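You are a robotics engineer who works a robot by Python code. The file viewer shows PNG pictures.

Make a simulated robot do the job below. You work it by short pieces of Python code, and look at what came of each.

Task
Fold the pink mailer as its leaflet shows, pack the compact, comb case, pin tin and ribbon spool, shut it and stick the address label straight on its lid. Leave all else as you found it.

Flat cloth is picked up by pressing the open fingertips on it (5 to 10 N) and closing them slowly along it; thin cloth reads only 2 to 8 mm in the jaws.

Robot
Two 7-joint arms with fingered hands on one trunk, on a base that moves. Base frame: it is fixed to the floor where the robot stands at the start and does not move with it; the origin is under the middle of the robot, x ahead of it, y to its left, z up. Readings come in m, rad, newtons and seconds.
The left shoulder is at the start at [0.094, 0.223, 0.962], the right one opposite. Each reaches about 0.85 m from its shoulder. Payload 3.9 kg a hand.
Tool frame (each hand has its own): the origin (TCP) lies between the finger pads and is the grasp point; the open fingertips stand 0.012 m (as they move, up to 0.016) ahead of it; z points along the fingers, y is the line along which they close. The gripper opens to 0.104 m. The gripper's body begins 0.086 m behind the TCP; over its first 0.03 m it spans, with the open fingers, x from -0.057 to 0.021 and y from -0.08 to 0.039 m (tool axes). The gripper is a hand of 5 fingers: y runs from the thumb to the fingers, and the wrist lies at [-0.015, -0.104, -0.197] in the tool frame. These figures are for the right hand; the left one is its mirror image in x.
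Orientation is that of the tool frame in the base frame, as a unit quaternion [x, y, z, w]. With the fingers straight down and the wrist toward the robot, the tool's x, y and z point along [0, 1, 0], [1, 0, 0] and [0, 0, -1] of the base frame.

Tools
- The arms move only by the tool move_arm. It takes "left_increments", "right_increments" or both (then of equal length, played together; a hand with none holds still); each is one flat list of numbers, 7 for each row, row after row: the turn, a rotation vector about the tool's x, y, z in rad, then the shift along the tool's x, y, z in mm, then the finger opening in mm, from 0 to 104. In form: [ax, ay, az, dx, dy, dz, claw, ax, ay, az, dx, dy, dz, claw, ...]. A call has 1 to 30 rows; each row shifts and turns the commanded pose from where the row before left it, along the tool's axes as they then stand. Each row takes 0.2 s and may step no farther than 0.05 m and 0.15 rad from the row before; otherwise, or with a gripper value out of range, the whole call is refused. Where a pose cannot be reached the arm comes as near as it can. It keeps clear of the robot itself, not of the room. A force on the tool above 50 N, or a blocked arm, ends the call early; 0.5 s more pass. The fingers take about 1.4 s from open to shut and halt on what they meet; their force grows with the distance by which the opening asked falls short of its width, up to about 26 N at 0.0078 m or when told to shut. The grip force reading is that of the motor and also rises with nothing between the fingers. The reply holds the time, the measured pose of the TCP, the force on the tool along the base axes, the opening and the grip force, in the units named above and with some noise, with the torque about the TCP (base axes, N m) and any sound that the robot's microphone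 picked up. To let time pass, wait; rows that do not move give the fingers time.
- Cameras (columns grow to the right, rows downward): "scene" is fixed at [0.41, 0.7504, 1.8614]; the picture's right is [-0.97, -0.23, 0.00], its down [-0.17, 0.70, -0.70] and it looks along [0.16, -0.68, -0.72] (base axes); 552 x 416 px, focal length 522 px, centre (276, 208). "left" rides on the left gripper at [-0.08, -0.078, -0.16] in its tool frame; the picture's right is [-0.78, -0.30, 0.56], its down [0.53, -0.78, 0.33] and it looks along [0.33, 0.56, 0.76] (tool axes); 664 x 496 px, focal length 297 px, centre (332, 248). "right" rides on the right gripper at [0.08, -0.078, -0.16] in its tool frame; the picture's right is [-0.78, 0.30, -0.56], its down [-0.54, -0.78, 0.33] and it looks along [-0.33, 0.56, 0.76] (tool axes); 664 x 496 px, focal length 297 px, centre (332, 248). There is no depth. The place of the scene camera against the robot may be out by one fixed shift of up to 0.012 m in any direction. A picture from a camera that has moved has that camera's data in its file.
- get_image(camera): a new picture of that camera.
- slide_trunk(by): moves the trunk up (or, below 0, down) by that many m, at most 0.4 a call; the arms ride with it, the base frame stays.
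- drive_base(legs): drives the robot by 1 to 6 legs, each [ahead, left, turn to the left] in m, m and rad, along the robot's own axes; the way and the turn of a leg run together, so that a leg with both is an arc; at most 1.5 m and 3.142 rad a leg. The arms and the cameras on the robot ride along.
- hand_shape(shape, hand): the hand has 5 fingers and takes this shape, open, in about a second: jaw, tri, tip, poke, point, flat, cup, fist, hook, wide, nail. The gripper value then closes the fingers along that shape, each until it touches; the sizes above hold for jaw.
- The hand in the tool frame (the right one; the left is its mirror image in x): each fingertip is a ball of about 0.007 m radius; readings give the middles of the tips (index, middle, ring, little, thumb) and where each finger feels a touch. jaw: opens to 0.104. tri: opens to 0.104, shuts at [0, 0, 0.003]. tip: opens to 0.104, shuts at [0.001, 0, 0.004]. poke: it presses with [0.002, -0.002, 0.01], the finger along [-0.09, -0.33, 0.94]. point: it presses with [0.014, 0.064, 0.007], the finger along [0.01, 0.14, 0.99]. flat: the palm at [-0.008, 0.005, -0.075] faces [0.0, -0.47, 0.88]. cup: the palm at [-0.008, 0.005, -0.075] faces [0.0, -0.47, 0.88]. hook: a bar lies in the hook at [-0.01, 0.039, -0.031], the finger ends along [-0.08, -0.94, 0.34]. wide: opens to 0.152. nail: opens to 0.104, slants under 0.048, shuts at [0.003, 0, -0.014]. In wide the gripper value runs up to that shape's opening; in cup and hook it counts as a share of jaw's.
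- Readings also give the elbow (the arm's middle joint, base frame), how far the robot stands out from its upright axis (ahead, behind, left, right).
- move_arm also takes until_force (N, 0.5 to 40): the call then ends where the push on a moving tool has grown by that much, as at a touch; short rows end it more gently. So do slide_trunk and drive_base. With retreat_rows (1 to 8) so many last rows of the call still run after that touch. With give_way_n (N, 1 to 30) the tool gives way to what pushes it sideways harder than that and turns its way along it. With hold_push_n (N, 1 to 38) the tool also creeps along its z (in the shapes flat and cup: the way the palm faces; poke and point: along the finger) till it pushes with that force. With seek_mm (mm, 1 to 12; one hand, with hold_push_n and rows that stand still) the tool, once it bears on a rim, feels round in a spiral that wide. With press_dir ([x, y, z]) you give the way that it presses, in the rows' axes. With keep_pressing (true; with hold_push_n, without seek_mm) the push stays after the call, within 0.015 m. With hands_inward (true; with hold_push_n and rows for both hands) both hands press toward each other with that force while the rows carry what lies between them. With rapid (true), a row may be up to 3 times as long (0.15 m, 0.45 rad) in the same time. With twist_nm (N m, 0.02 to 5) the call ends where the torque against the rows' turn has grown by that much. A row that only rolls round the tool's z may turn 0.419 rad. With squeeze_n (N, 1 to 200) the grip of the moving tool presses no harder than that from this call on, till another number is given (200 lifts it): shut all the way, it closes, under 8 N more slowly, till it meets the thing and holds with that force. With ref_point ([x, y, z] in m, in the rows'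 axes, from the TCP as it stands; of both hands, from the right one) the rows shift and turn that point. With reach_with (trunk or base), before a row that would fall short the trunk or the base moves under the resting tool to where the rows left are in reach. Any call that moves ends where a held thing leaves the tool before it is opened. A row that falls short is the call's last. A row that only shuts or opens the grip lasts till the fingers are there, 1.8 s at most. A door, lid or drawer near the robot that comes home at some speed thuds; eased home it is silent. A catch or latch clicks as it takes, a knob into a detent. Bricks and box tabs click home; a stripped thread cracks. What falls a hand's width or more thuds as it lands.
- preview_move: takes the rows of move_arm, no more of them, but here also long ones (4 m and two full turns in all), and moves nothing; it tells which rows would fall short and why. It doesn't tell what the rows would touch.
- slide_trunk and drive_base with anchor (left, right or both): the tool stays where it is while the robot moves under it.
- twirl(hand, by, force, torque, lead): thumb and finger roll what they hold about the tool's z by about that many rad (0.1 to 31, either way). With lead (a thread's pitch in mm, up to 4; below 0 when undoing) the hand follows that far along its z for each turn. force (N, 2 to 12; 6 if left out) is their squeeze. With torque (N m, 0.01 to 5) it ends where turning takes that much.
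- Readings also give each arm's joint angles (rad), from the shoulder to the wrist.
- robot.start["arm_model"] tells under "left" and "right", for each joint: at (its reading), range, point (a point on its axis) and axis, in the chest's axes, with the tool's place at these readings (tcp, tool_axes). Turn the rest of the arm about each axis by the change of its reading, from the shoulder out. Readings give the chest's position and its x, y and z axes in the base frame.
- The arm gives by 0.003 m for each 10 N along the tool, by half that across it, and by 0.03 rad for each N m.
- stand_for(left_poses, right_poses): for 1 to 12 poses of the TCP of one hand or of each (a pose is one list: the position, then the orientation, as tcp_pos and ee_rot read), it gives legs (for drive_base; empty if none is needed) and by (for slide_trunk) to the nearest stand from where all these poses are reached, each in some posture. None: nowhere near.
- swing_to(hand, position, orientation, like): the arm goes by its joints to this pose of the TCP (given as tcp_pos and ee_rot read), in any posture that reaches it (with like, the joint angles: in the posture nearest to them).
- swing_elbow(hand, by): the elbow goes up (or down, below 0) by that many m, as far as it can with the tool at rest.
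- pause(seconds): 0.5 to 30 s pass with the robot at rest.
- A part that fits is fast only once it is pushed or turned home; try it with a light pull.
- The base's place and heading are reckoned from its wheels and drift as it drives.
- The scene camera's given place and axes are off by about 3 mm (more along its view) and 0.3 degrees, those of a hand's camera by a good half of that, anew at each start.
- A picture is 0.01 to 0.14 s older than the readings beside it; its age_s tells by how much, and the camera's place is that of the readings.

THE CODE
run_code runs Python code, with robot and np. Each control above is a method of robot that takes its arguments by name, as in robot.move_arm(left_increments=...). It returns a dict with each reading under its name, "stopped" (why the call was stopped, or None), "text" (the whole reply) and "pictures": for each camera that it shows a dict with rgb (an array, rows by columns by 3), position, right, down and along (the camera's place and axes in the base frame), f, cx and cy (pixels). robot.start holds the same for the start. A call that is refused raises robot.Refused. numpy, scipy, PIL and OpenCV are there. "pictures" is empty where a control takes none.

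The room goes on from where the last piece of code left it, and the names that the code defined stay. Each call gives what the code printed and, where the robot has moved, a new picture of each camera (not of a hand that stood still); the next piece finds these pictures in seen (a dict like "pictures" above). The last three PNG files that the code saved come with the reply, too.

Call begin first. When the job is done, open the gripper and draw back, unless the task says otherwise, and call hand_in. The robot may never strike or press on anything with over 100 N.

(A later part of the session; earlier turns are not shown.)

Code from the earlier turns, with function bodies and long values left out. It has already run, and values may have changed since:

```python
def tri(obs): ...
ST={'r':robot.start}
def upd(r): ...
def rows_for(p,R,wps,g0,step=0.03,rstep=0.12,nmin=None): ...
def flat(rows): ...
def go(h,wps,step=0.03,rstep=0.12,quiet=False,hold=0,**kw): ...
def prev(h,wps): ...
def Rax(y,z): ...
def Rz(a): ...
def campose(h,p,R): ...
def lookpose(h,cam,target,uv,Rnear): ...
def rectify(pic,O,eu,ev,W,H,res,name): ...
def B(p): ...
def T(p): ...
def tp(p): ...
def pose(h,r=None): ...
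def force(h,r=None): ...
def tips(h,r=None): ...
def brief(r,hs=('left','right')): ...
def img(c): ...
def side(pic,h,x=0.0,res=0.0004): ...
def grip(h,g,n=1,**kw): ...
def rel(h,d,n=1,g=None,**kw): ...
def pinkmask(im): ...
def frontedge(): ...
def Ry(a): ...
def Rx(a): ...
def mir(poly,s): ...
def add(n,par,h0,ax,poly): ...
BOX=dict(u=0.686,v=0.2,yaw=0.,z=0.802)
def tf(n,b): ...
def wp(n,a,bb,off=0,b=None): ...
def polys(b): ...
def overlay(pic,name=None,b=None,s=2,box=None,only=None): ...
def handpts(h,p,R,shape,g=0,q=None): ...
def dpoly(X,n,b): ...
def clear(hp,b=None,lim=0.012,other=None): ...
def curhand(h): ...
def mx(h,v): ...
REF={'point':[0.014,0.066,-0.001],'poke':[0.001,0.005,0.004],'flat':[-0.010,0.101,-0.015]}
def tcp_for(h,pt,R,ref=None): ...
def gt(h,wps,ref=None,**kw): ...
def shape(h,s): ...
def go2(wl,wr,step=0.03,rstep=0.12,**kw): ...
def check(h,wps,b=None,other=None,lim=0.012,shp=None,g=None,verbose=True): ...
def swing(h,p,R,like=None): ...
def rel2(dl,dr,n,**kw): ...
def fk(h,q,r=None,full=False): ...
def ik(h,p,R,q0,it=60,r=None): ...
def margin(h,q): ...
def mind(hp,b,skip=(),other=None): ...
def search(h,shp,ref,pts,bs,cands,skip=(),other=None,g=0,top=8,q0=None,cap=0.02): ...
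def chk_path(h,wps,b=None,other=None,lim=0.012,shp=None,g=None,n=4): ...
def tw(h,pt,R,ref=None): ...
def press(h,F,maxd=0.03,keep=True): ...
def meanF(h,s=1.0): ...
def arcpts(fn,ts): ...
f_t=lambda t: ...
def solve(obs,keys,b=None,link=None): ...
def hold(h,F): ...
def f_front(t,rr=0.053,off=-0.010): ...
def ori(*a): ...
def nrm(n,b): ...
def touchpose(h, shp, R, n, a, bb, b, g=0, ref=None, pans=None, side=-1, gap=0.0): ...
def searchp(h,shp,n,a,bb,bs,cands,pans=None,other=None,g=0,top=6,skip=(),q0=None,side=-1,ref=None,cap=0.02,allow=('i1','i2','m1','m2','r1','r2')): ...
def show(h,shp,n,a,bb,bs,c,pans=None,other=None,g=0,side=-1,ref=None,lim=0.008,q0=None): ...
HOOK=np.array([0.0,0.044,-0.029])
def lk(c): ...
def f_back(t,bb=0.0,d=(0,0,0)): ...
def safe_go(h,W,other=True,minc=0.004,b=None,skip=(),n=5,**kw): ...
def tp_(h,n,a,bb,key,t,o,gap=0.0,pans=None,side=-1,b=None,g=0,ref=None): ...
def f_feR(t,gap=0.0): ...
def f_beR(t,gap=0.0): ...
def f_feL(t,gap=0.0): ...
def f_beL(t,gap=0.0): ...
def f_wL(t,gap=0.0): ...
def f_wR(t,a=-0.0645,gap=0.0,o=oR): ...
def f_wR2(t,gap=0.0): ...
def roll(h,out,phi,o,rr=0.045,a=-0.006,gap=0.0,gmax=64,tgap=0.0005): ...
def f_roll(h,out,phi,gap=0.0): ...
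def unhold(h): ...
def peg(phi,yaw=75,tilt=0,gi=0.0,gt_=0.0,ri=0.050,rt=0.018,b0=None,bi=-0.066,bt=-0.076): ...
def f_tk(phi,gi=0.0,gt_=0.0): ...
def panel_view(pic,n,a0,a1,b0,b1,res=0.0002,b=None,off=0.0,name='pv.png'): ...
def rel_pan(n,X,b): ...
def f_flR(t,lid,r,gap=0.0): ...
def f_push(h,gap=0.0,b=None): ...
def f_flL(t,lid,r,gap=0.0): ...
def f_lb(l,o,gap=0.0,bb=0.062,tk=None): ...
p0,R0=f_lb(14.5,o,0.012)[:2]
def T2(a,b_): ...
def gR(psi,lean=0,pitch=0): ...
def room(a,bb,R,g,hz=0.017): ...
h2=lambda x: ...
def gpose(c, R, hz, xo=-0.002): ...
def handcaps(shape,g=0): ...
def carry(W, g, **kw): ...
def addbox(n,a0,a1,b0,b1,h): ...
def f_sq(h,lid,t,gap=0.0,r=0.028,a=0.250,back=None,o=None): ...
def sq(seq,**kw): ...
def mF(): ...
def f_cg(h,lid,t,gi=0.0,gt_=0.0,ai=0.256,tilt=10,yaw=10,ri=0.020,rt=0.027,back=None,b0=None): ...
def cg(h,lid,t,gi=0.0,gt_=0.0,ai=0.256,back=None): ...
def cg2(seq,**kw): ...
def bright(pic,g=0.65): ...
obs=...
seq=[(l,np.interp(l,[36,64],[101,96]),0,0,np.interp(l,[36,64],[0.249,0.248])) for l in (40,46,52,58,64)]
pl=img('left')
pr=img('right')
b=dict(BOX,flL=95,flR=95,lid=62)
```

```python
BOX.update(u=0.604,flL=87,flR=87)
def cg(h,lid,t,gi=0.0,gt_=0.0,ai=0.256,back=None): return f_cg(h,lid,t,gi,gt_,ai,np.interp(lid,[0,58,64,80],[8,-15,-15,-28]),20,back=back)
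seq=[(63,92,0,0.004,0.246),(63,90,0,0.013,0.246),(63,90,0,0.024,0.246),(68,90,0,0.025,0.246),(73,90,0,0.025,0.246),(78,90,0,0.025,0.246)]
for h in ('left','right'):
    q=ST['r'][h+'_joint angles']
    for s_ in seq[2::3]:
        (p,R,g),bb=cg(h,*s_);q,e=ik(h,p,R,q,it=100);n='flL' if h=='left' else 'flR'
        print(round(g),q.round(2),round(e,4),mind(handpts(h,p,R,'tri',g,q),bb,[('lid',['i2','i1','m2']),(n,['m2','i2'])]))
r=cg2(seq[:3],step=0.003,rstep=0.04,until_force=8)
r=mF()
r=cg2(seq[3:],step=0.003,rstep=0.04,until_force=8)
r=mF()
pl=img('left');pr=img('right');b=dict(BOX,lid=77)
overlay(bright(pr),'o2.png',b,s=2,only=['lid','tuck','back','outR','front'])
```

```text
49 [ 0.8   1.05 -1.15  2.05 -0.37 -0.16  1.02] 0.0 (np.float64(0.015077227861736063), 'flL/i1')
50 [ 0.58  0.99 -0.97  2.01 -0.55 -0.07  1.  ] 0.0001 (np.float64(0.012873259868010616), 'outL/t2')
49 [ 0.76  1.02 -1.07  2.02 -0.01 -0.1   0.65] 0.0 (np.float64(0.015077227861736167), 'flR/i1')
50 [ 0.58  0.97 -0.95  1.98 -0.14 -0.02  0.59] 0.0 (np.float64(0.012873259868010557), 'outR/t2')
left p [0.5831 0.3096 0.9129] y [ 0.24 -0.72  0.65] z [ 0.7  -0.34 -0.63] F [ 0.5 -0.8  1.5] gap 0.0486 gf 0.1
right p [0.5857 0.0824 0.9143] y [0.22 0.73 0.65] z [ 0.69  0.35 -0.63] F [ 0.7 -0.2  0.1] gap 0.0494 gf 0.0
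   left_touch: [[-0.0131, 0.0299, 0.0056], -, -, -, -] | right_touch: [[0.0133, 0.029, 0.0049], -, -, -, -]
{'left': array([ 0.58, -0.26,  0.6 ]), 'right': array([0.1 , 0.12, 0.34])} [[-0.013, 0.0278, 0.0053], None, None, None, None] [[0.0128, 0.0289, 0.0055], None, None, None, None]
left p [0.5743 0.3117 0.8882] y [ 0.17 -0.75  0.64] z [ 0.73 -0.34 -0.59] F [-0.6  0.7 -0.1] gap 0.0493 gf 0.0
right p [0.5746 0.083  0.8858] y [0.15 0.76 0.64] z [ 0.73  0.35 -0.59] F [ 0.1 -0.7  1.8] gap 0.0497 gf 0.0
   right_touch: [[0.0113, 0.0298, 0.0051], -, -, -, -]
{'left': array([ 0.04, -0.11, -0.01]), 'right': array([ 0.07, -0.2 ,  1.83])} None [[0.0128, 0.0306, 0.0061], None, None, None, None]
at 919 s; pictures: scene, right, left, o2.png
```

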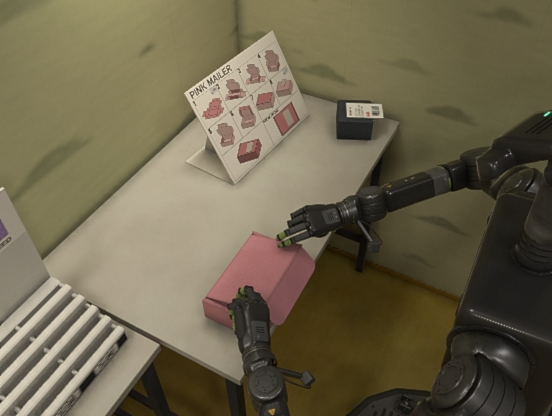

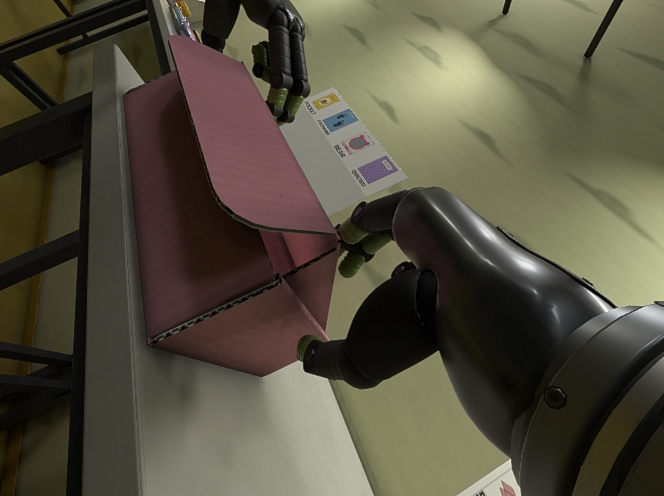

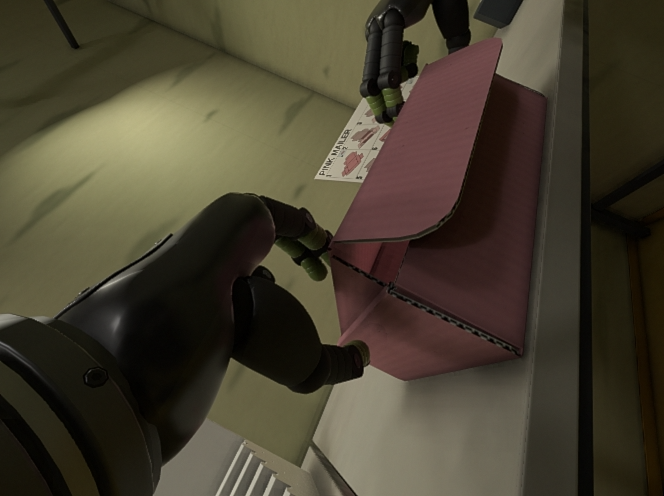

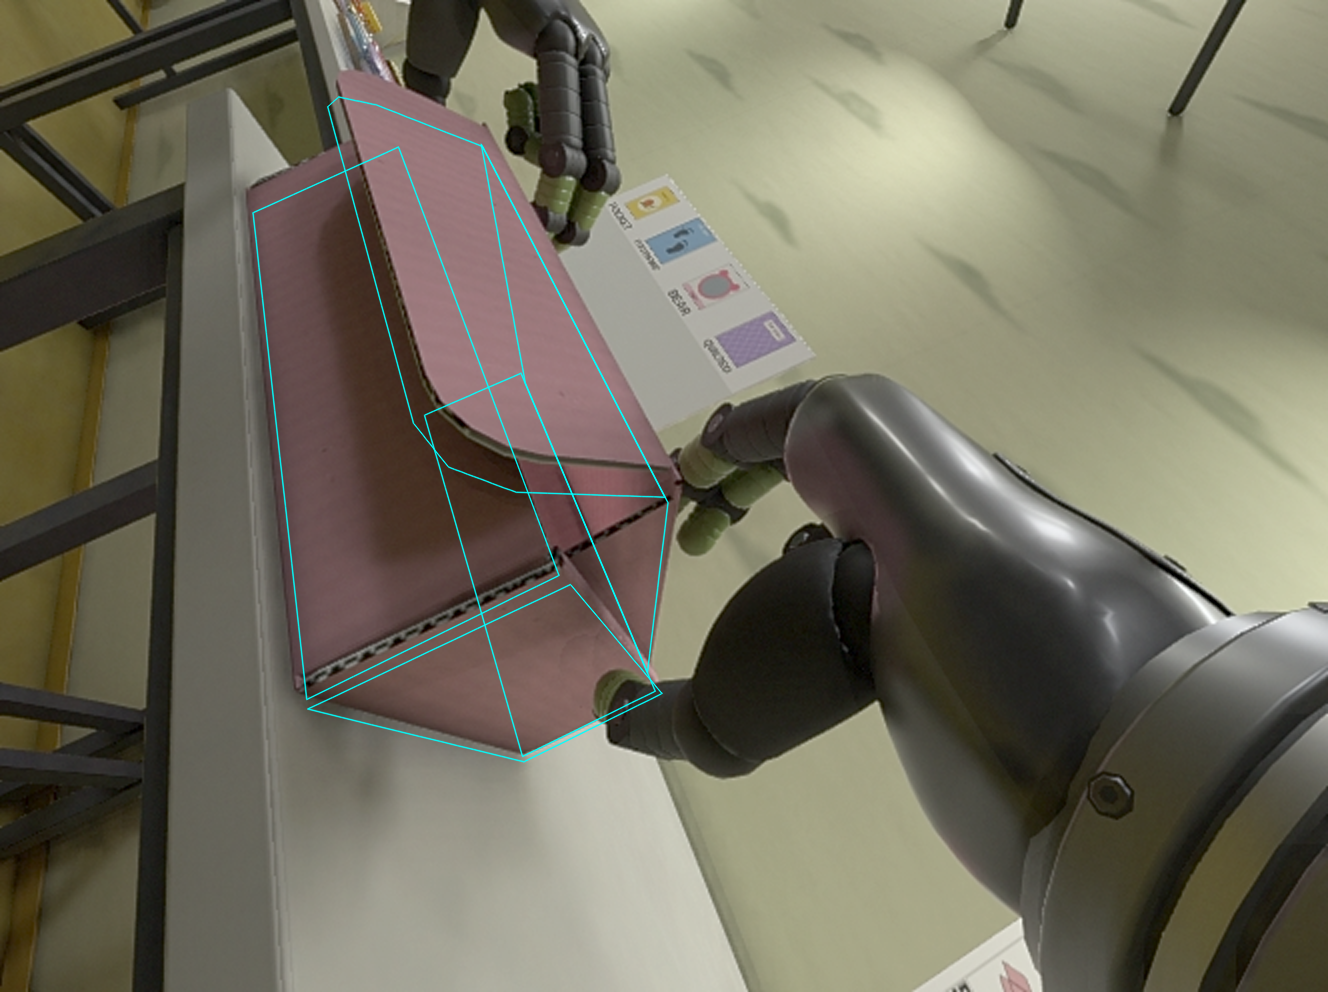

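```python
for l in (72,66,60,54,48):
    r=cg2([(l,90,0,0.027,0.246)],step=0.003,rstep=0.04)
    r=mF()
    if not r.get('left_touch') and not r.get('right_touch'): break
print(l)
pl=img('left');pr=img('right');b=dict(BOX,lid=l)
overlay(bright(pr),'o2.png',b,s=2,only=['lid','tuck','back','outR','front'])
overlay(bright(pl),'o1.png',b,s=2,only=['lid','tuck','back','outL','front'])
```

```text
left p [0.5767 0.3145 0.8967] y [ 0.17 -0.76  0.63] z [ 0.72 -0.34 -0.6 ] F [-0.7  0.6  0.3] gap 0.0514 gf 0.0
right p [0.5784 0.0819 0.8991] y [0.17 0.76 0.63] z [ 0.72  0.35 -0.6 ] F [ 0.1 -0.1 -0.5] gap 0.0522 gf 0.1
{'left': array([0.13, 0.03, 0.26]), 'right': array([ 0.29, -0.07,  0.25])} None None
72
at 922 s; pictures: scene, right, left, o2.png, o1.png
```

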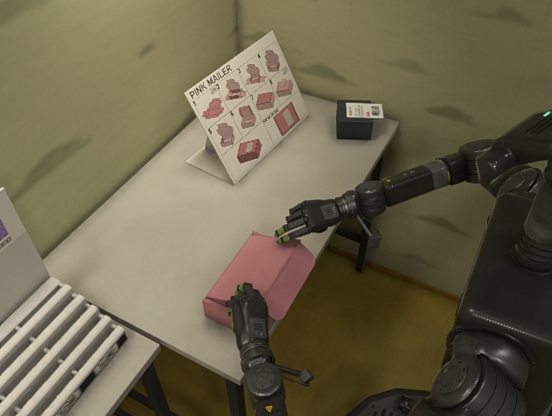

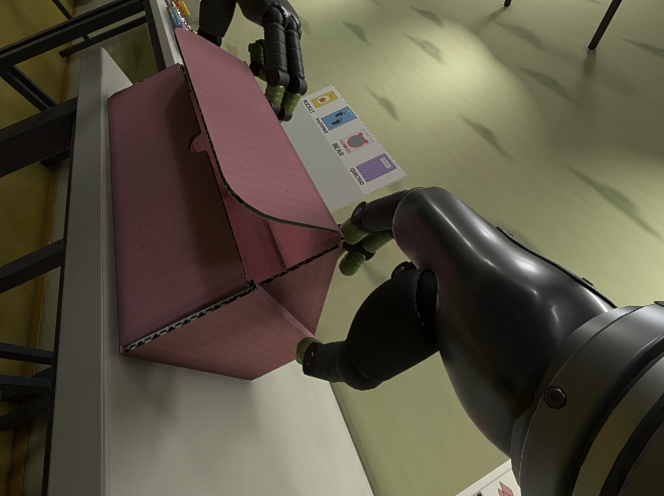

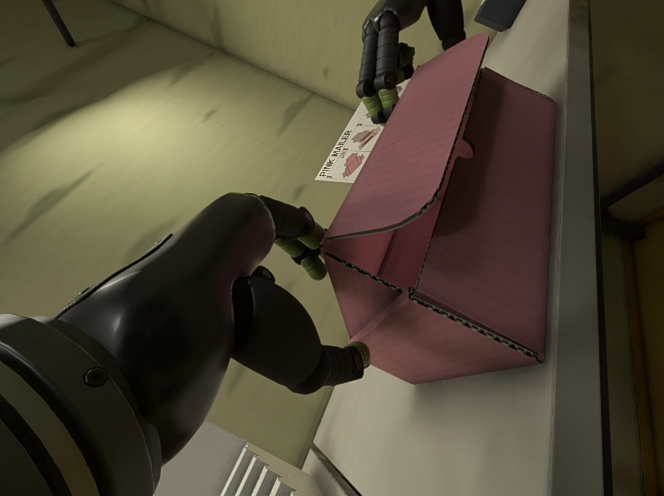

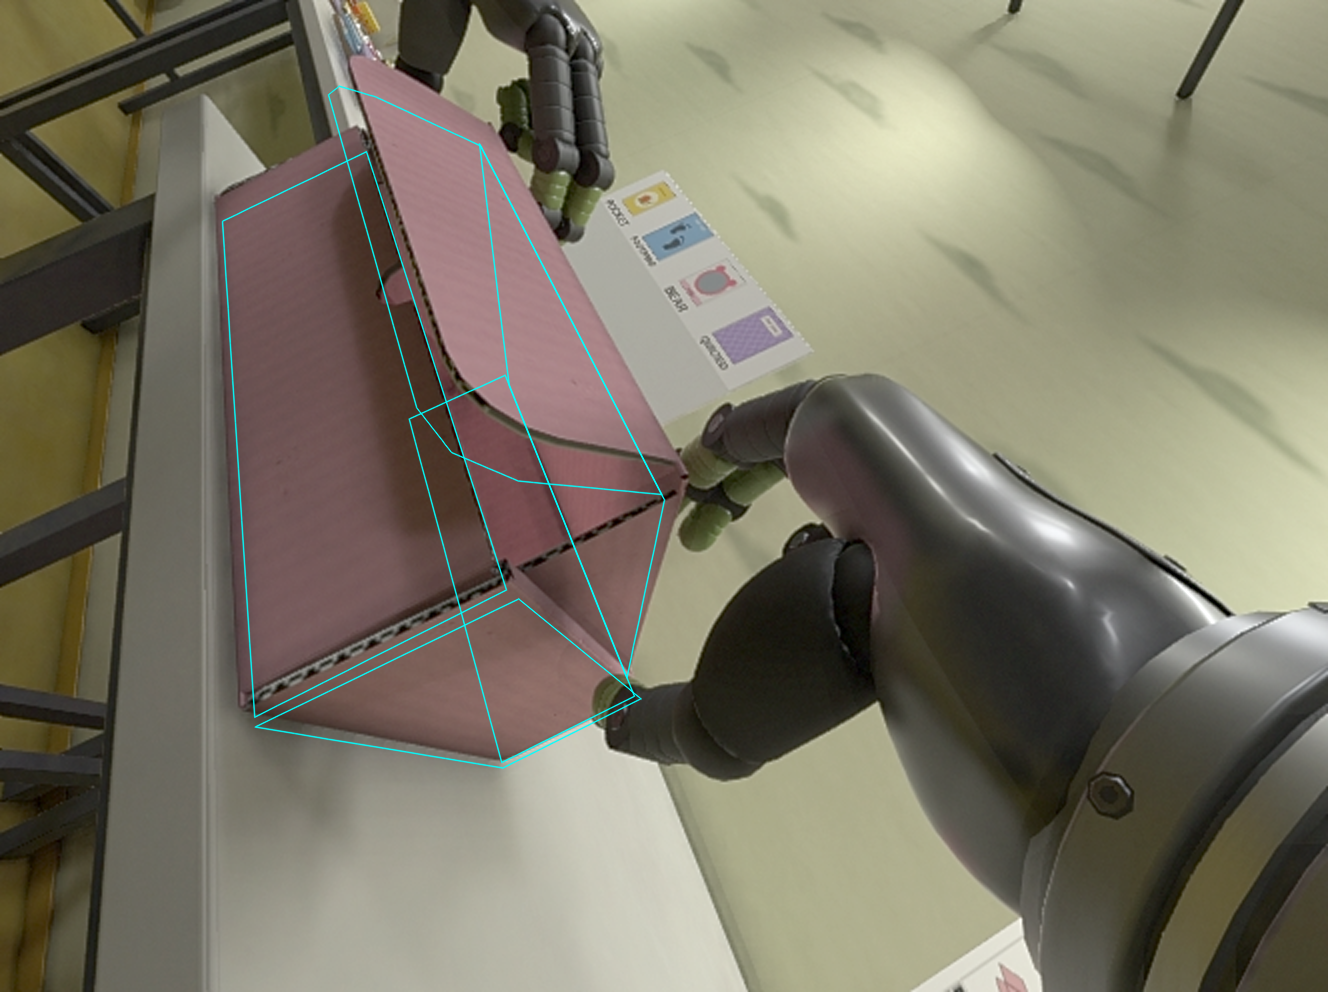

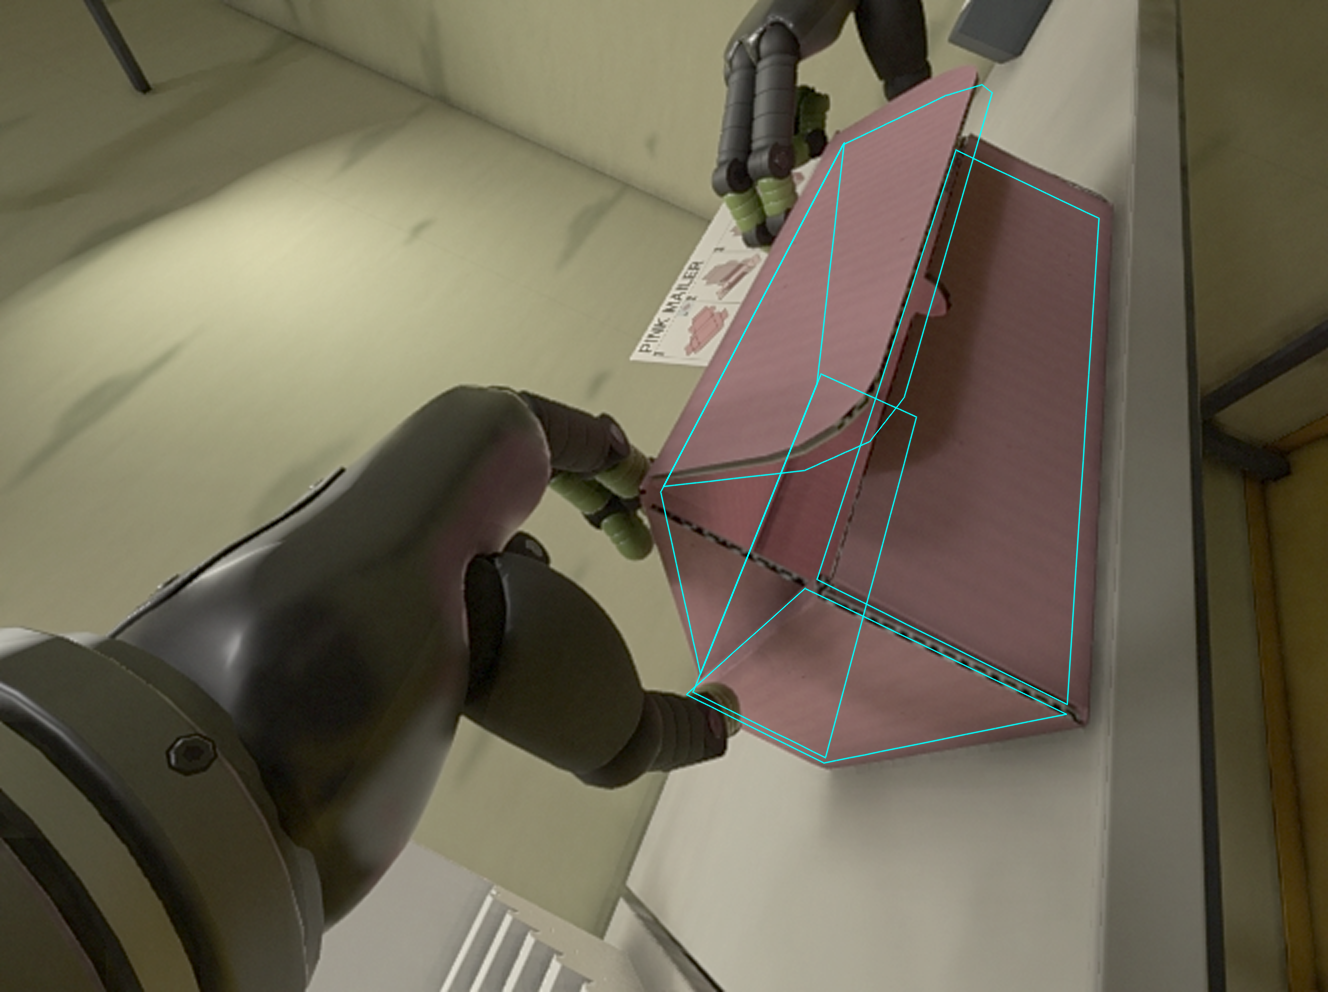

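```python
r=cg2([(66,90,0,0.027,0.246),(60,90,0,0.027,0.246),(54,90,0,0.027,0.246)],step=0.003,rstep=0.04)
r=mF()
pl=img('left');pr=img('right');b=dict(BOX,lid=64,u=0.600,v=0.199)
overlay(bright(pr),'o2.png',b,s=2,only=['lid','tuck','back','outR','front'])
overlay(bright(pl),'o1.png',b,s=2,only=['lid','tuck','back','outL','front'])
```

```text
left p [0.5887 0.311  0.9284] y [ 0.3  -0.74  0.6 ] z [ 0.61 -0.34 -0.72] F [-0.1 -0.7  0. ] gap 0.0515 gf 0.1
right p [0.5916 0.0791 0.9266] y [0.29 0.75 0.6 ] z [ 0.6   0.34 -0.72] F [ 0.4 -1.2 -0.1] gap 0.0522 gf 0.0
{'left': array([ 0.14, -0.14, -0.06]), 'right': array([ 0.18,  0.36, -0.05])} None None
at 925 s; pictures: scene, right, left, o2.png, o1.png
```

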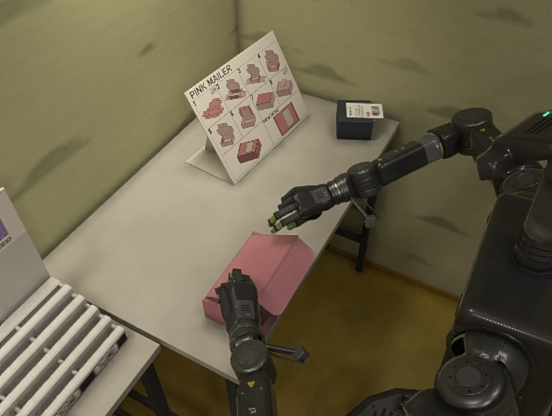

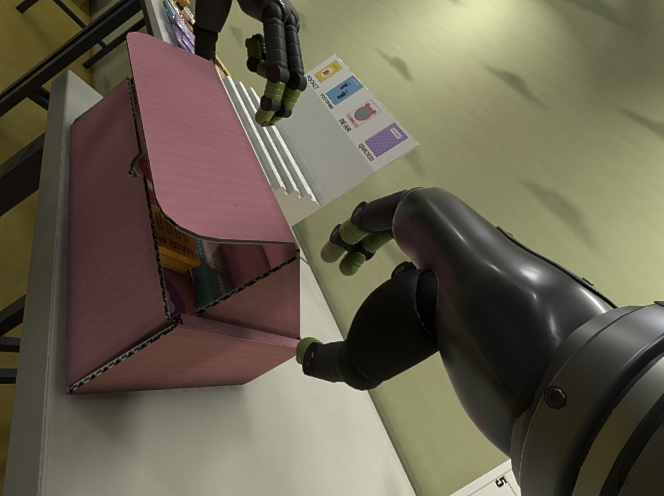

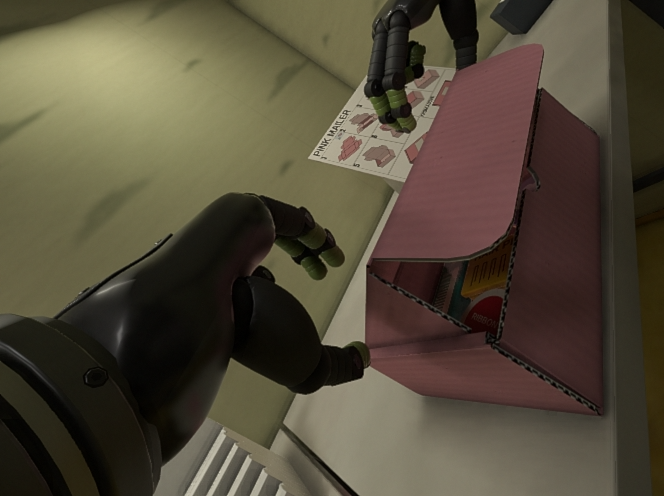

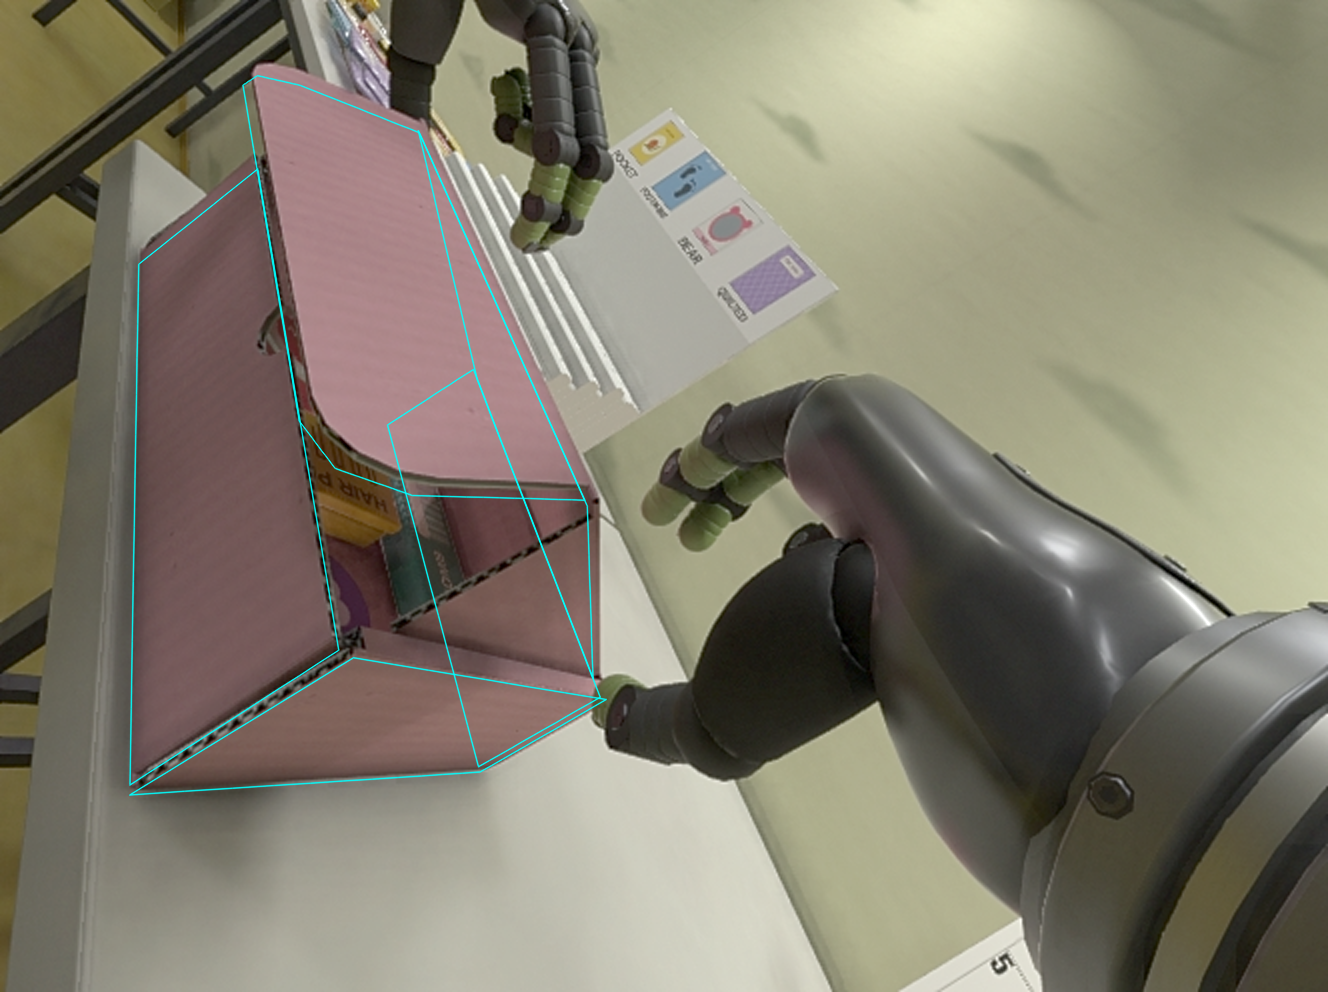

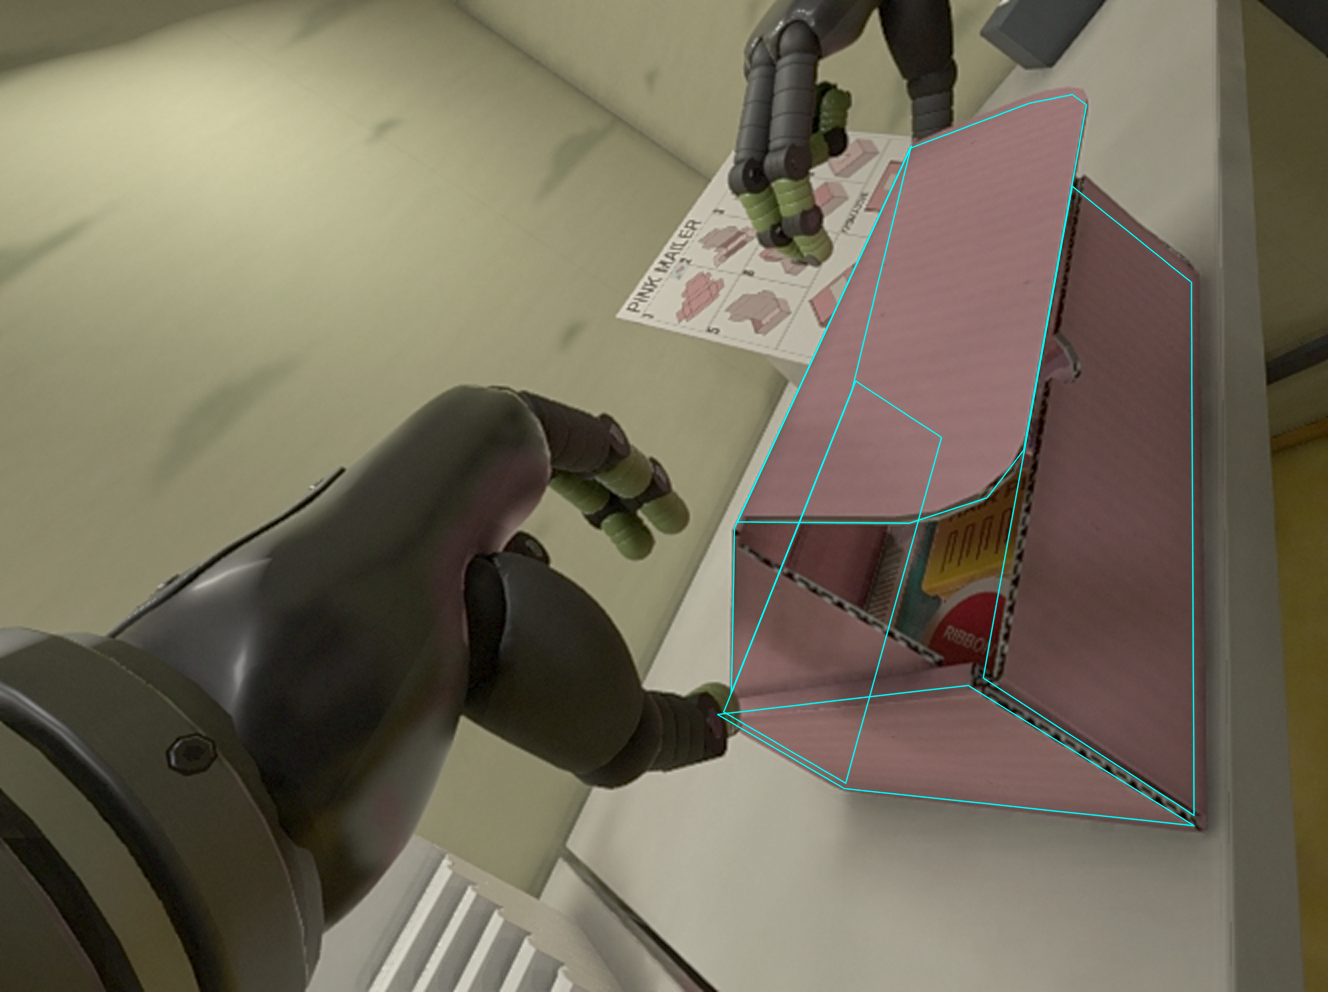

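```python
obs=[(pr,'base',-0.0755,-0.117,67,393),(pr,'base',0.0755,-0.117,243,385),(pr,'front',-0.145,-0.110,172,322),(pr,'front',-0.145,0.110,130,78),(pr,'lid',0.29,-0.106,298,247),(pr,'lid',0.29,0.106,214,60),(pr,'tuck',0.353,-0.07,152,190),
(pl,'base',-0.0755,0.117,602,414),(pl,'base',0.0755,0.117,422,395),(pl,'front',-0.145,0.110,497,341),(pl,'front',-0.145,-0.110,540,89),(pl,'lid',0.29,0.106,367,262),(pl,'lid',0.29,-0.106,456,72)]
b=solve(obs[:6]+obs[7:],['lid','u','v','yaw','front'],dict(BOX,lid=64,u=0.6,back=88))
BOX.update(b);BOX.update(tuck=61)
bs=[BOX,dict(BOX,u=BOX['u']+0.008)]
c=[((y,p,r),)*2 for y in (-90,-100,-110) for p in (15,30,45) for r in (-30,-15,0,15)]
res=searchp('left','point','back',0.074+0.045,0.0,bs,c,top=6,cap=0.012)
bs=[dict(BOX,tuck=t,lid=180-BOX['back']-th) for t,th in ((61,27),(85,30),(105,29),(100,19))]
c=[((y,p,r),)*2 for y in (15,30,45) for p in (45,55,65) for r in (-20,0,25)]
res=searchp('right','point','tuck',0.29+0.035,0.0,bs,c,top=6,cap=0.012)
```

```text
{'lid': 64.9814, 'u': 0.5994, 'v': 0.2004, 'yaw': 1.0274, 'front': 86.3624} res [-4.8  6.7 -2.2  0.3 -3.7 -5.9 -3.8  2.1  0.7  9.3 -4.6  2.7  1.7  4.9 -1.6  3.3 -2.3 -8.8 -4.7  2.7 -5.6  6.9 -3.6  1.4]
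((-90, 30, -30), (-90, 30, -30)) 0.31 0 back/t0@0 t0 t0 [ 1.47  0.29 -2.22  0.66  0.36  0.83  1.51]
((-90, 15, -15), (-90, 15, -15)) 0.06 0 lid/t0@0 t0 t0 [ 1.61  0.18 -2.51  0.59  0.33  0.96  1.47]
((-90, 15, -30), (-90, 15, -30)) 0.03 0 lid/t0@0 t0 t0 [ 1.72  0.24 -2.54  0.88  0.41  0.65  1.6 ]
((-100, 15, -30), (-100, 15, -30)) 0.02 0 lid/t0@0 t0 t0 [ 1.64  0.18 -2.54  0.67  0.36  0.9   1.56]
((-110, 15, -30), (-110, 15, -30)) -0.1 0 lid/t0@0 t0 t0 [ 1.49  0.07 -2.53  0.25  0.29  1.25  1.55]
((-90, 45, -30), (-90, 45, -30)) -0.27 0 back/t0@0 t0 t0 [ 1.19  0.1  -1.8   0.08  0.19  1.21  1.52]
((15, 55, 25), (15, 55, 25)) 0.41 6 front/i2@3 i2 i2 i2 i2 [-0.2   0.04 -0.76  1.97 -1.5  -0.73  1.63]
((15, 55, 0), (15, 55, 0)) 0.31 6 front/i2@3 i2 i2 i2 i2 [-0.15  0.26 -0.69  2.06 -1.28 -0.48  1.29]
((30, 55, 25), (30, 55, 25)) 0.31 6 front/i2@3 i2 i2 i2 i2 [-0.26  0.11 -0.57  2.07 -1.11 -0.34  1.36]
((15, 65, 25), (15, 65, 25)) 0.3 6 front/i2@3 i2 i2 i2 i2 [-0.24 -0.04 -0.66  1.82 -2.02 -0.63  2.15]
((15, 45, 25), (15, 45, 25)) 0.3 6 front/i2@3 i2 i2 i2 i2 [ 0.    0.17 -0.96  2.1  -1.11 -1.1   1.37]
((15, 55, -20), (15, 55, -20)) 0.26 6 front/i2@3 i2 i2 i2 i2 [ 0.01  0.52 -0.75  2.12 -0.95 -0.42  0.97]
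at 925 s; pictures: none, as the robot has not moved
```

```python
print(HOOK,REF.keys())
p,R=pose('left')
safe_go('left',[(p+np.array([0.0,0.02,0.04]),R),(np.array([0.62,0.30,1.0]),ori(-20,10))],step=0.025)
shape('left','hook');r=grip('left',104,3)
p,R=pose('left');print((R.inv().apply(tips('left')-p)*1000).round(0),ST['r']['left_joint angles'])
```

```text
[ 0.     0.044 -0.029] dict_keys(['point', 'poke', 'flat'])
left p [0.6193 0.2986 0.9988] y [ 0.93 -0.34  0.17] z [ 0.16 -0.06 -0.99] F [ 0.2 -0.1  0.1] gap 0.0512 gf 0.1
[[ -9.  34. -16.]
 [ 10.  37. -11.]
 [ 28.  31. -15.]
 [ 47.  21. -30.]
 [-50.  48. -41.]] [1.981, 0.735, -1.913, 1.943, 1.04, -0.895, 1.127]
at 931 s; pictures: scene, left
```

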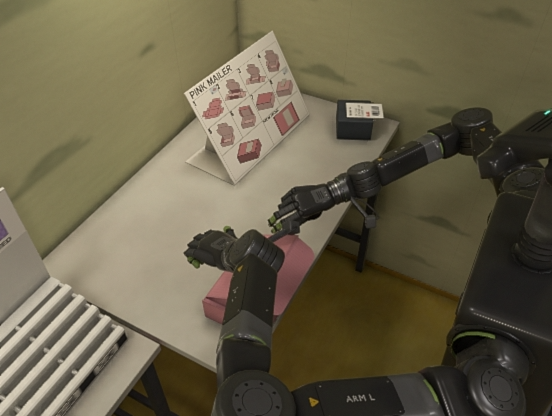

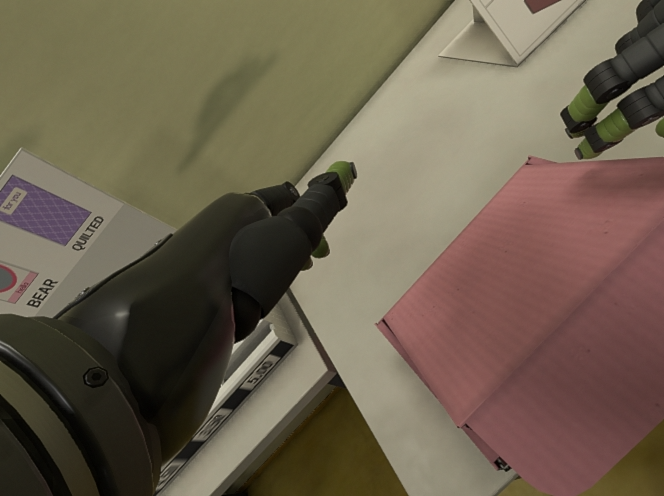

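```python
_hc1=handcaps
def handcaps(shape,g=0):
    if shape!='hook': return _hc1(shape,g)
    C=[c for c in _hc1('hook',g) if not(c[0][0] in 'imrl' and c[0][-1].isdigit())]
    mcp={'i':(8,24,-80),'m':(-11,26,-80),'r':(-28,22,-83),'l':(-44,16,-88)}
    for n,x,t in(('i',9,(34,-16)),('m',-10,(37,-11)),('r',-28,(31,-15)),('l',-47,(21,-30))):
        pts=[mcp[n],(x,t[0]+26,t[1]-36),(x,t[0]+19,t[1]-8),(x,t[0],t[1])]
        for k in range(3): C.append((n+str(k),pts[k],pts[k+1],(9.5,8,7)[k]))
    return C
def f_bs(o,depth=0.026,gap=0.003,bb=0.0):
    R=ori(*o);ref=np.array([0.018,0.030,-0.016])
    return touchpose('left','hook',R,'back',0.142-depth,bb,BOX,104,ref,['back'],-1,gap)+(R,)
def f_tu(t,th,gap=0.0,r=0.035,o=(25,55,15),b0=None):
    b=dict(b0 or BOX);b['lid']=180-b['back']-th
    return tp_('right','tuck',0.29+r,0.0,'tuck',t,o,gap,b=b)
shape('right','point') if False else None
b33=dict(BOX,lid=180-BOX['back']-33)
for o in [(-13,0,0),(-13,8,0),(-13,-8,0),(-13,15,0)]:
  for dep in (0.02,0.027):
    p,part,R=f_bs(o,dep);q,e=ik('left',p,R,ST['r']['left_joint angles'],it=100);hp=handpts('left',p,R,'hook',104,q)
    d=dpoly(hp[1],'back',BOX)-hp[2];ds={n:round(d[hp[0]==n].min()*1000,1) for n in('i2','m2','r2','l2')}
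    print(o,dep,p.round(3),ds,round(e,4),round(margin('left',q),2),mind(hp,b33,[('*',['i2','m2','r2','l2'])]),q.round(2))
```

```text
(-13, 0, 0) 0.02 [0.656 0.191 0.833] {'i2': np.float64(3.0), 'm2': np.float64(10.7), 'r2': np.float64(9.1), 'l2': np.float64(3.5)} 0.0003 0.59 (np.float64(0.00434272566091878), 'lid/t0') [ 1.65  0.25 -1.98  1.44  0.96 -0.89  1.32]
(-13, 0, 0) 0.027 [0.661 0.191 0.826] {'i2': np.float64(8.9), 'm2': np.float64(16.6), 'r2': np.float64(15.0), 'l2': np.float64(9.4)} 0.0004 0.58 (np.float64(0.0013741102695496443), 'lid/t0') [ 1.64  0.24 -1.98  1.41  0.96 -0.87  1.3 ]
(-13, 8, 0) 0.02 [0.66  0.191 0.829] {'i2': np.float64(4.2), 'm2': np.float64(12.5), 'r2': np.float64(10.5), 'l2': np.float64(3.0)} 0.0 0.6 (np.float64(-0.014234735847295135), 'lid/wrist') [ 1.6   0.28 -1.97  1.52  0.69 -0.91  1.5 ]
(-13, 8, 0) 0.027 [0.669 0.191 0.822] {'i2': np.float64(14.0), 'm2': np.float64(22.3), 'r2': np.float64(20.2), 'l2': np.float64(12.7)} 0.0 0.59 (np.float64(-0.015226084671668704), 'lid/wrist') [ 1.59  0.27 -1.97  1.47  0.69 -0.88  1.48]
(-13, -8, 0) 0.02 [0.654 0.192 0.838] {'i2': np.float64(3.0), 'm2': np.float64(10.0), 'r2': np.float64(9.0), 'l2': np.float64(5.4)} 0.0 0.6 (np.float64(0.008115013151712931), 'lid/t2') [ 1.67  0.2  -1.97  1.32  1.23 -0.92  1.1 ]
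(-13, -8, 0) 0.027 [0.655 0.192 0.831] {'i2': np.float64(4.5), 'm2': np.float64(11.5), 'r2': np.float64(10.4), 'l2': np.float64(6.9)} 0.0 0.6 (np.float64(0.0031515322743315335), 'lid/t1') [ 1.66  0.2  -1.97  1.31  1.22 -0.91  1.1 ]
(-13, 15, 0) 0.02 [0.663 0.19  0.826] {'i2': np.float64(5.5), 'm2': np.float64(14.3), 'r2': np.float64(11.9), 'l2': np.float64(3.0)} 0.0 0.61 (np.float64(-0.03161001445442437), 'lid/wrist') [ 1.54  0.31 -1.96  1.57  0.45 -0.94  1.63]
(-13, 15, 0) 0.027 [0.679 0.19  0.819] {'i2': np.float64(21.6), 'm2': np.float64(30.4), 'r2': np.float64(28.0), 'l2': np.float64(19.1)} 0.0 0.61 (np.float64(-0.02932183315043955), 'lid/wrist') [ 1.53  0.29 -1.95  1.49  0.46 -0.89  1.6 ]
at 931 s; pictures: none, as the robot has not moved
```

```python
p,R=pose('right')
safe_go('right',[(p+np.array([-0.03,-0.03,0.03]),R),(np.array([0.45,0.06,0.93]),ori(30,50,15))],step=0.025)
shape('right','point');grip('right',0,1)
p0,R0=f_tu(61,27,0.02)
safe_go('right',[(p0+np.array([-0.02,-0.02,0.02]),R0),(p0,R0)],step=0.02)
pb,part,Rb=f_bs((-13,-9,0),0.018,0.003);print(pb,part)
safe_go('left',[(pb+np.array([0.015,0.03,0.10]),Rb),(pb+np.array([0.012,0,0.04]),Rb),(pb+np.array([0.008,0,0]),Rb)],step=0.015,minc=0.004,hold=2)
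print(ST['r']['left_joint angles'],ST['r']['right_joint angles'])
pl=img('left');pr=img('right')
overlay(bright(pr),'o2.png',BOX,s=2,only=['lid','tuck','back','outR','front'])
overlay(bright(pl),'o1.png',BOX,s=2,only=['lid','tuck','back','outL','front'])
```

```text
!! right 1 err 0.012 min 27 mm lid/i2
Traceback (most recent call last):
  File "code172", line 2, in <module>
    safe_go('right',[(p+np.array([-0.03,-0.03,0.03]),R),(np.array([0.45,0.06,0.93]),ori(30,50,15))],step=0.025)
    ~~~~~~~^^^^^^^^^^^^^^^^^^^^^^^^^^^^^^^^^^^^^^^^^^^^^^^^^^^^^^^^^^^^^^^^^^^^^^^^^^^^^^^^^^^^^^^^^^^^^^^^^^^^
  File "code55", line 13, in safe_go
    if bad: raise RuntimeError('path not clear')
            ^^^^^^^^^^^^^^^^^^^^^^^^^^^^^^^^^^^^
RuntimeError: path not clear
at 931 s; pictures: none, as the robot has not moved
```

```python
q0=np.array(ST['r']['right_joint angles']);print(q0,[ (j['range']) for j in robot.start['arm_model']['right']['joints']] if 'joints' in robot.start['arm_model']['right'] else robot.start['arm_model']['right'].keys())
def f_tu(t,th,gap=0.0,r=0.035,o=(25,55,15),b0=None):
    b=dict(b0 or BOX);b['lid']=180-b['back']-th;b['tuck']=t;R=ori(*o)
    return touchpose('right','point',R,'tuck',0.29+r,0.0,b,0,None,None,-1,gap)[0],R
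for o in [(25,55,15),(45,55,25),(55,55,25),(55,50,10),(45,45,25),(60,60,35),(30,40,25)]:
    q=q0.copy();out_=[]
    for t,th,gp in ((61,27,0.015),(85,30,0),(105,29,0),(100,19,0)):
        p,R=f_tu(t,th,gp,o=o);q,e=ik('right',p,R,q,it=100);b=dict(BOX,tuck=t,lid=180-BOX['back']-th)
        m=mind(handpts('right',p,R,'point',0,q),b,[('*',['i2'])]);out_.append((round(float(e),3),round(float(margin('right',q)),2),round(m[0]*1000),m[1]))
        if gp: qq=q.round(2)
    print(o,out_,qq,q.round(2))
```

```text
[ 1.133  1.065 -1.419  2.009  0.176 -0.127  0.709] dict_keys(['at', 'range', 'point', 'axis', 'slides', 'tcp', 'tool_axes'])
(25, 55, 15) [(0.0, 0.27, 19, 'tuck/l0'), (0.0, 0.36, 15, 'tuck/i1'), (0.0, 0.4, 14, 'tuck/i1'), (0.0, 0.46, 13, 'tuck/i1')] [-0.2   0.24 -0.69  2.24 -1.   -0.53  1.16] [-0.24  0.15 -0.58  2.05 -1.21 -0.33  1.36]
(45, 55, 25) [(0.0, 0.21, 15, 'tuck/l0'), (0.0, 0.34, 4, 'tuck/l0'), (0.0, 0.39, 8, 'front/l0'), (0.0, 0.45, 10, 'tuck/i1')] [-0.09  0.47 -0.65  2.3  -0.5  -0.43  1.1 ] [-0.12  0.37 -0.58  2.06 -0.58 -0.2   1.13]
(55, 55, 25) [(0.0, 0.23, 15, 'tuck/l1'), (0.0, 0.36, 0, 'tuck/l0'), (0.0, 0.44, 1, 'front/l1'), (0.0, 0.49, 1, 'front/l0')] [ 0.03  0.65 -0.67  2.29 -0.24 -0.31  1.06] [ 0.02  0.55 -0.65  2.02 -0.29 -0.09  1.05]
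(55, 50, 10) [(0.0, 0.25, 15, 'tuck/l1'), (0.0, 0.38, 0, 'tuck/l0'), (0.0, 0.45, 0, 'tuck/l0'), (0.0, 0.5, -7, 'front/l0')] [ 0.29  0.87 -0.83  2.27 -0.09 -0.23  0.96] [ 0.24  0.76 -0.82  2.01 -0.15 -0.04  0.92]
(45, 45, 25) [(0.0, 0.13, 15, 'tuck/l0'), (0.0, 0.22, 10, 'tuck/l0'), (0.0, 0.27, 10, 'tuck/i1'), (0.0, 0.32, 9, 'tuck/i1')] [ 0.16  0.63 -0.85  2.38 -0.37 -0.77  1.14] [ 0.1   0.58 -0.82  2.2  -0.47 -0.58  1.2 ]
(60, 60, 35) [(0.0, 0.24, 15, 'tuck/l0'), (0.0, 0.41, 0, 'tuck/l0'), (0.0, 0.47, -4, 'front/l0'), (0.0, 0.53, 4, 'front/l0')] [-0.04  0.58 -0.62  2.27 -0.19 -0.25  1.1 ] [-0.02  0.49 -0.61  1.98 -0.22 -0.02  1.09]
(30, 40, 25) [(0.0, 0.1, 30, 'tuck/i1'), (0.0, 0.18, 14, 'tuck/i1'), (0.0, 0.23, 11, 'tuck/i1'), (0.0, 0.27, 10, 'tuck/i1')] [ 0.19  0.4  -1.    2.41 -0.62 -1.21  1.13] [ 0.15  0.43 -0.98  2.24 -0.68 -1.04  1.26]
at 931 s; pictures: none, as the robot has not moved
```

```python
p0,R0=f_tu(61,27,0.014);print(p0)
p,R=pose('right')
safe_go('right',[(p+np.array([-0.01,-0.02,0.04]),R),(np.array([0.53,0.10,0.97]),R0)],step=0.025)
shape('right','point');grip('right',0,1)
safe_go('right',[(p0+np.array([0.0,-0.03,0.07]),R0),(p0+np.array([-0.003,0,0.03]),R0),(p0,R0)],step=0.015)
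pb,part,Rb=f_bs((-13,-9,0),0.018,0.003);print(pb,part)
safe_go('left',[(pb+np.array([0.015,0.03,0.10]),Rb),(pb+np.array([0.012,0,0.04]),Rb),(pb+np.array([0.008,0,0]),Rb)],step=0.015,minc=0.004,hold=2)
print(ST['r']['left_joint angles'],ST['r']['right_joint angles'])
pl=img('left');pr=img('right')
overlay(bright(pr),'o2.png',BOX,s=2,only=['lid','tuck','back','outR','front'])
overlay(bright(pl),'o1.png',BOX,s=2,only=['lid','tuck','back','outL','front'])
```

```text
[0.4667 0.1859 0.8803]
right p [0.5309 0.0986 0.9684] y [ 0.62 -0.    0.79] z [ 0.74  0.35 -0.58] F [ 0.5 -0.5  0.4] gap 0.0522 gf 0.2
right p [0.4667 0.1871 0.8809] y [0.61 0.   0.8 ] z [ 0.75  0.35 -0.57] F [ 0.6  0.7 -0.1] gap 0.0 gf 0.1
[0.6538 0.1917 0.8404] i2
left p [0.6636 0.1913 0.84  ] y [ 0.96 -0.22 -0.15] z [-0.15  0.03 -0.99] F [-0.1  0.1 -0.4] gap 0.0399 gf 0.1
   left_mean force: [0.29, 0.3, -0.05] | right_mean force: [0.09, -0.24, 0.13]
[1.686, 0.188, -1.963, 1.279, 1.285, -0.927, 1.056] [0.073, 0.466, -0.986, 2.246, -1.086, -0.85, 1.435]
at 943 s; pictures: scene, right, left, o2.png, o1.png
```

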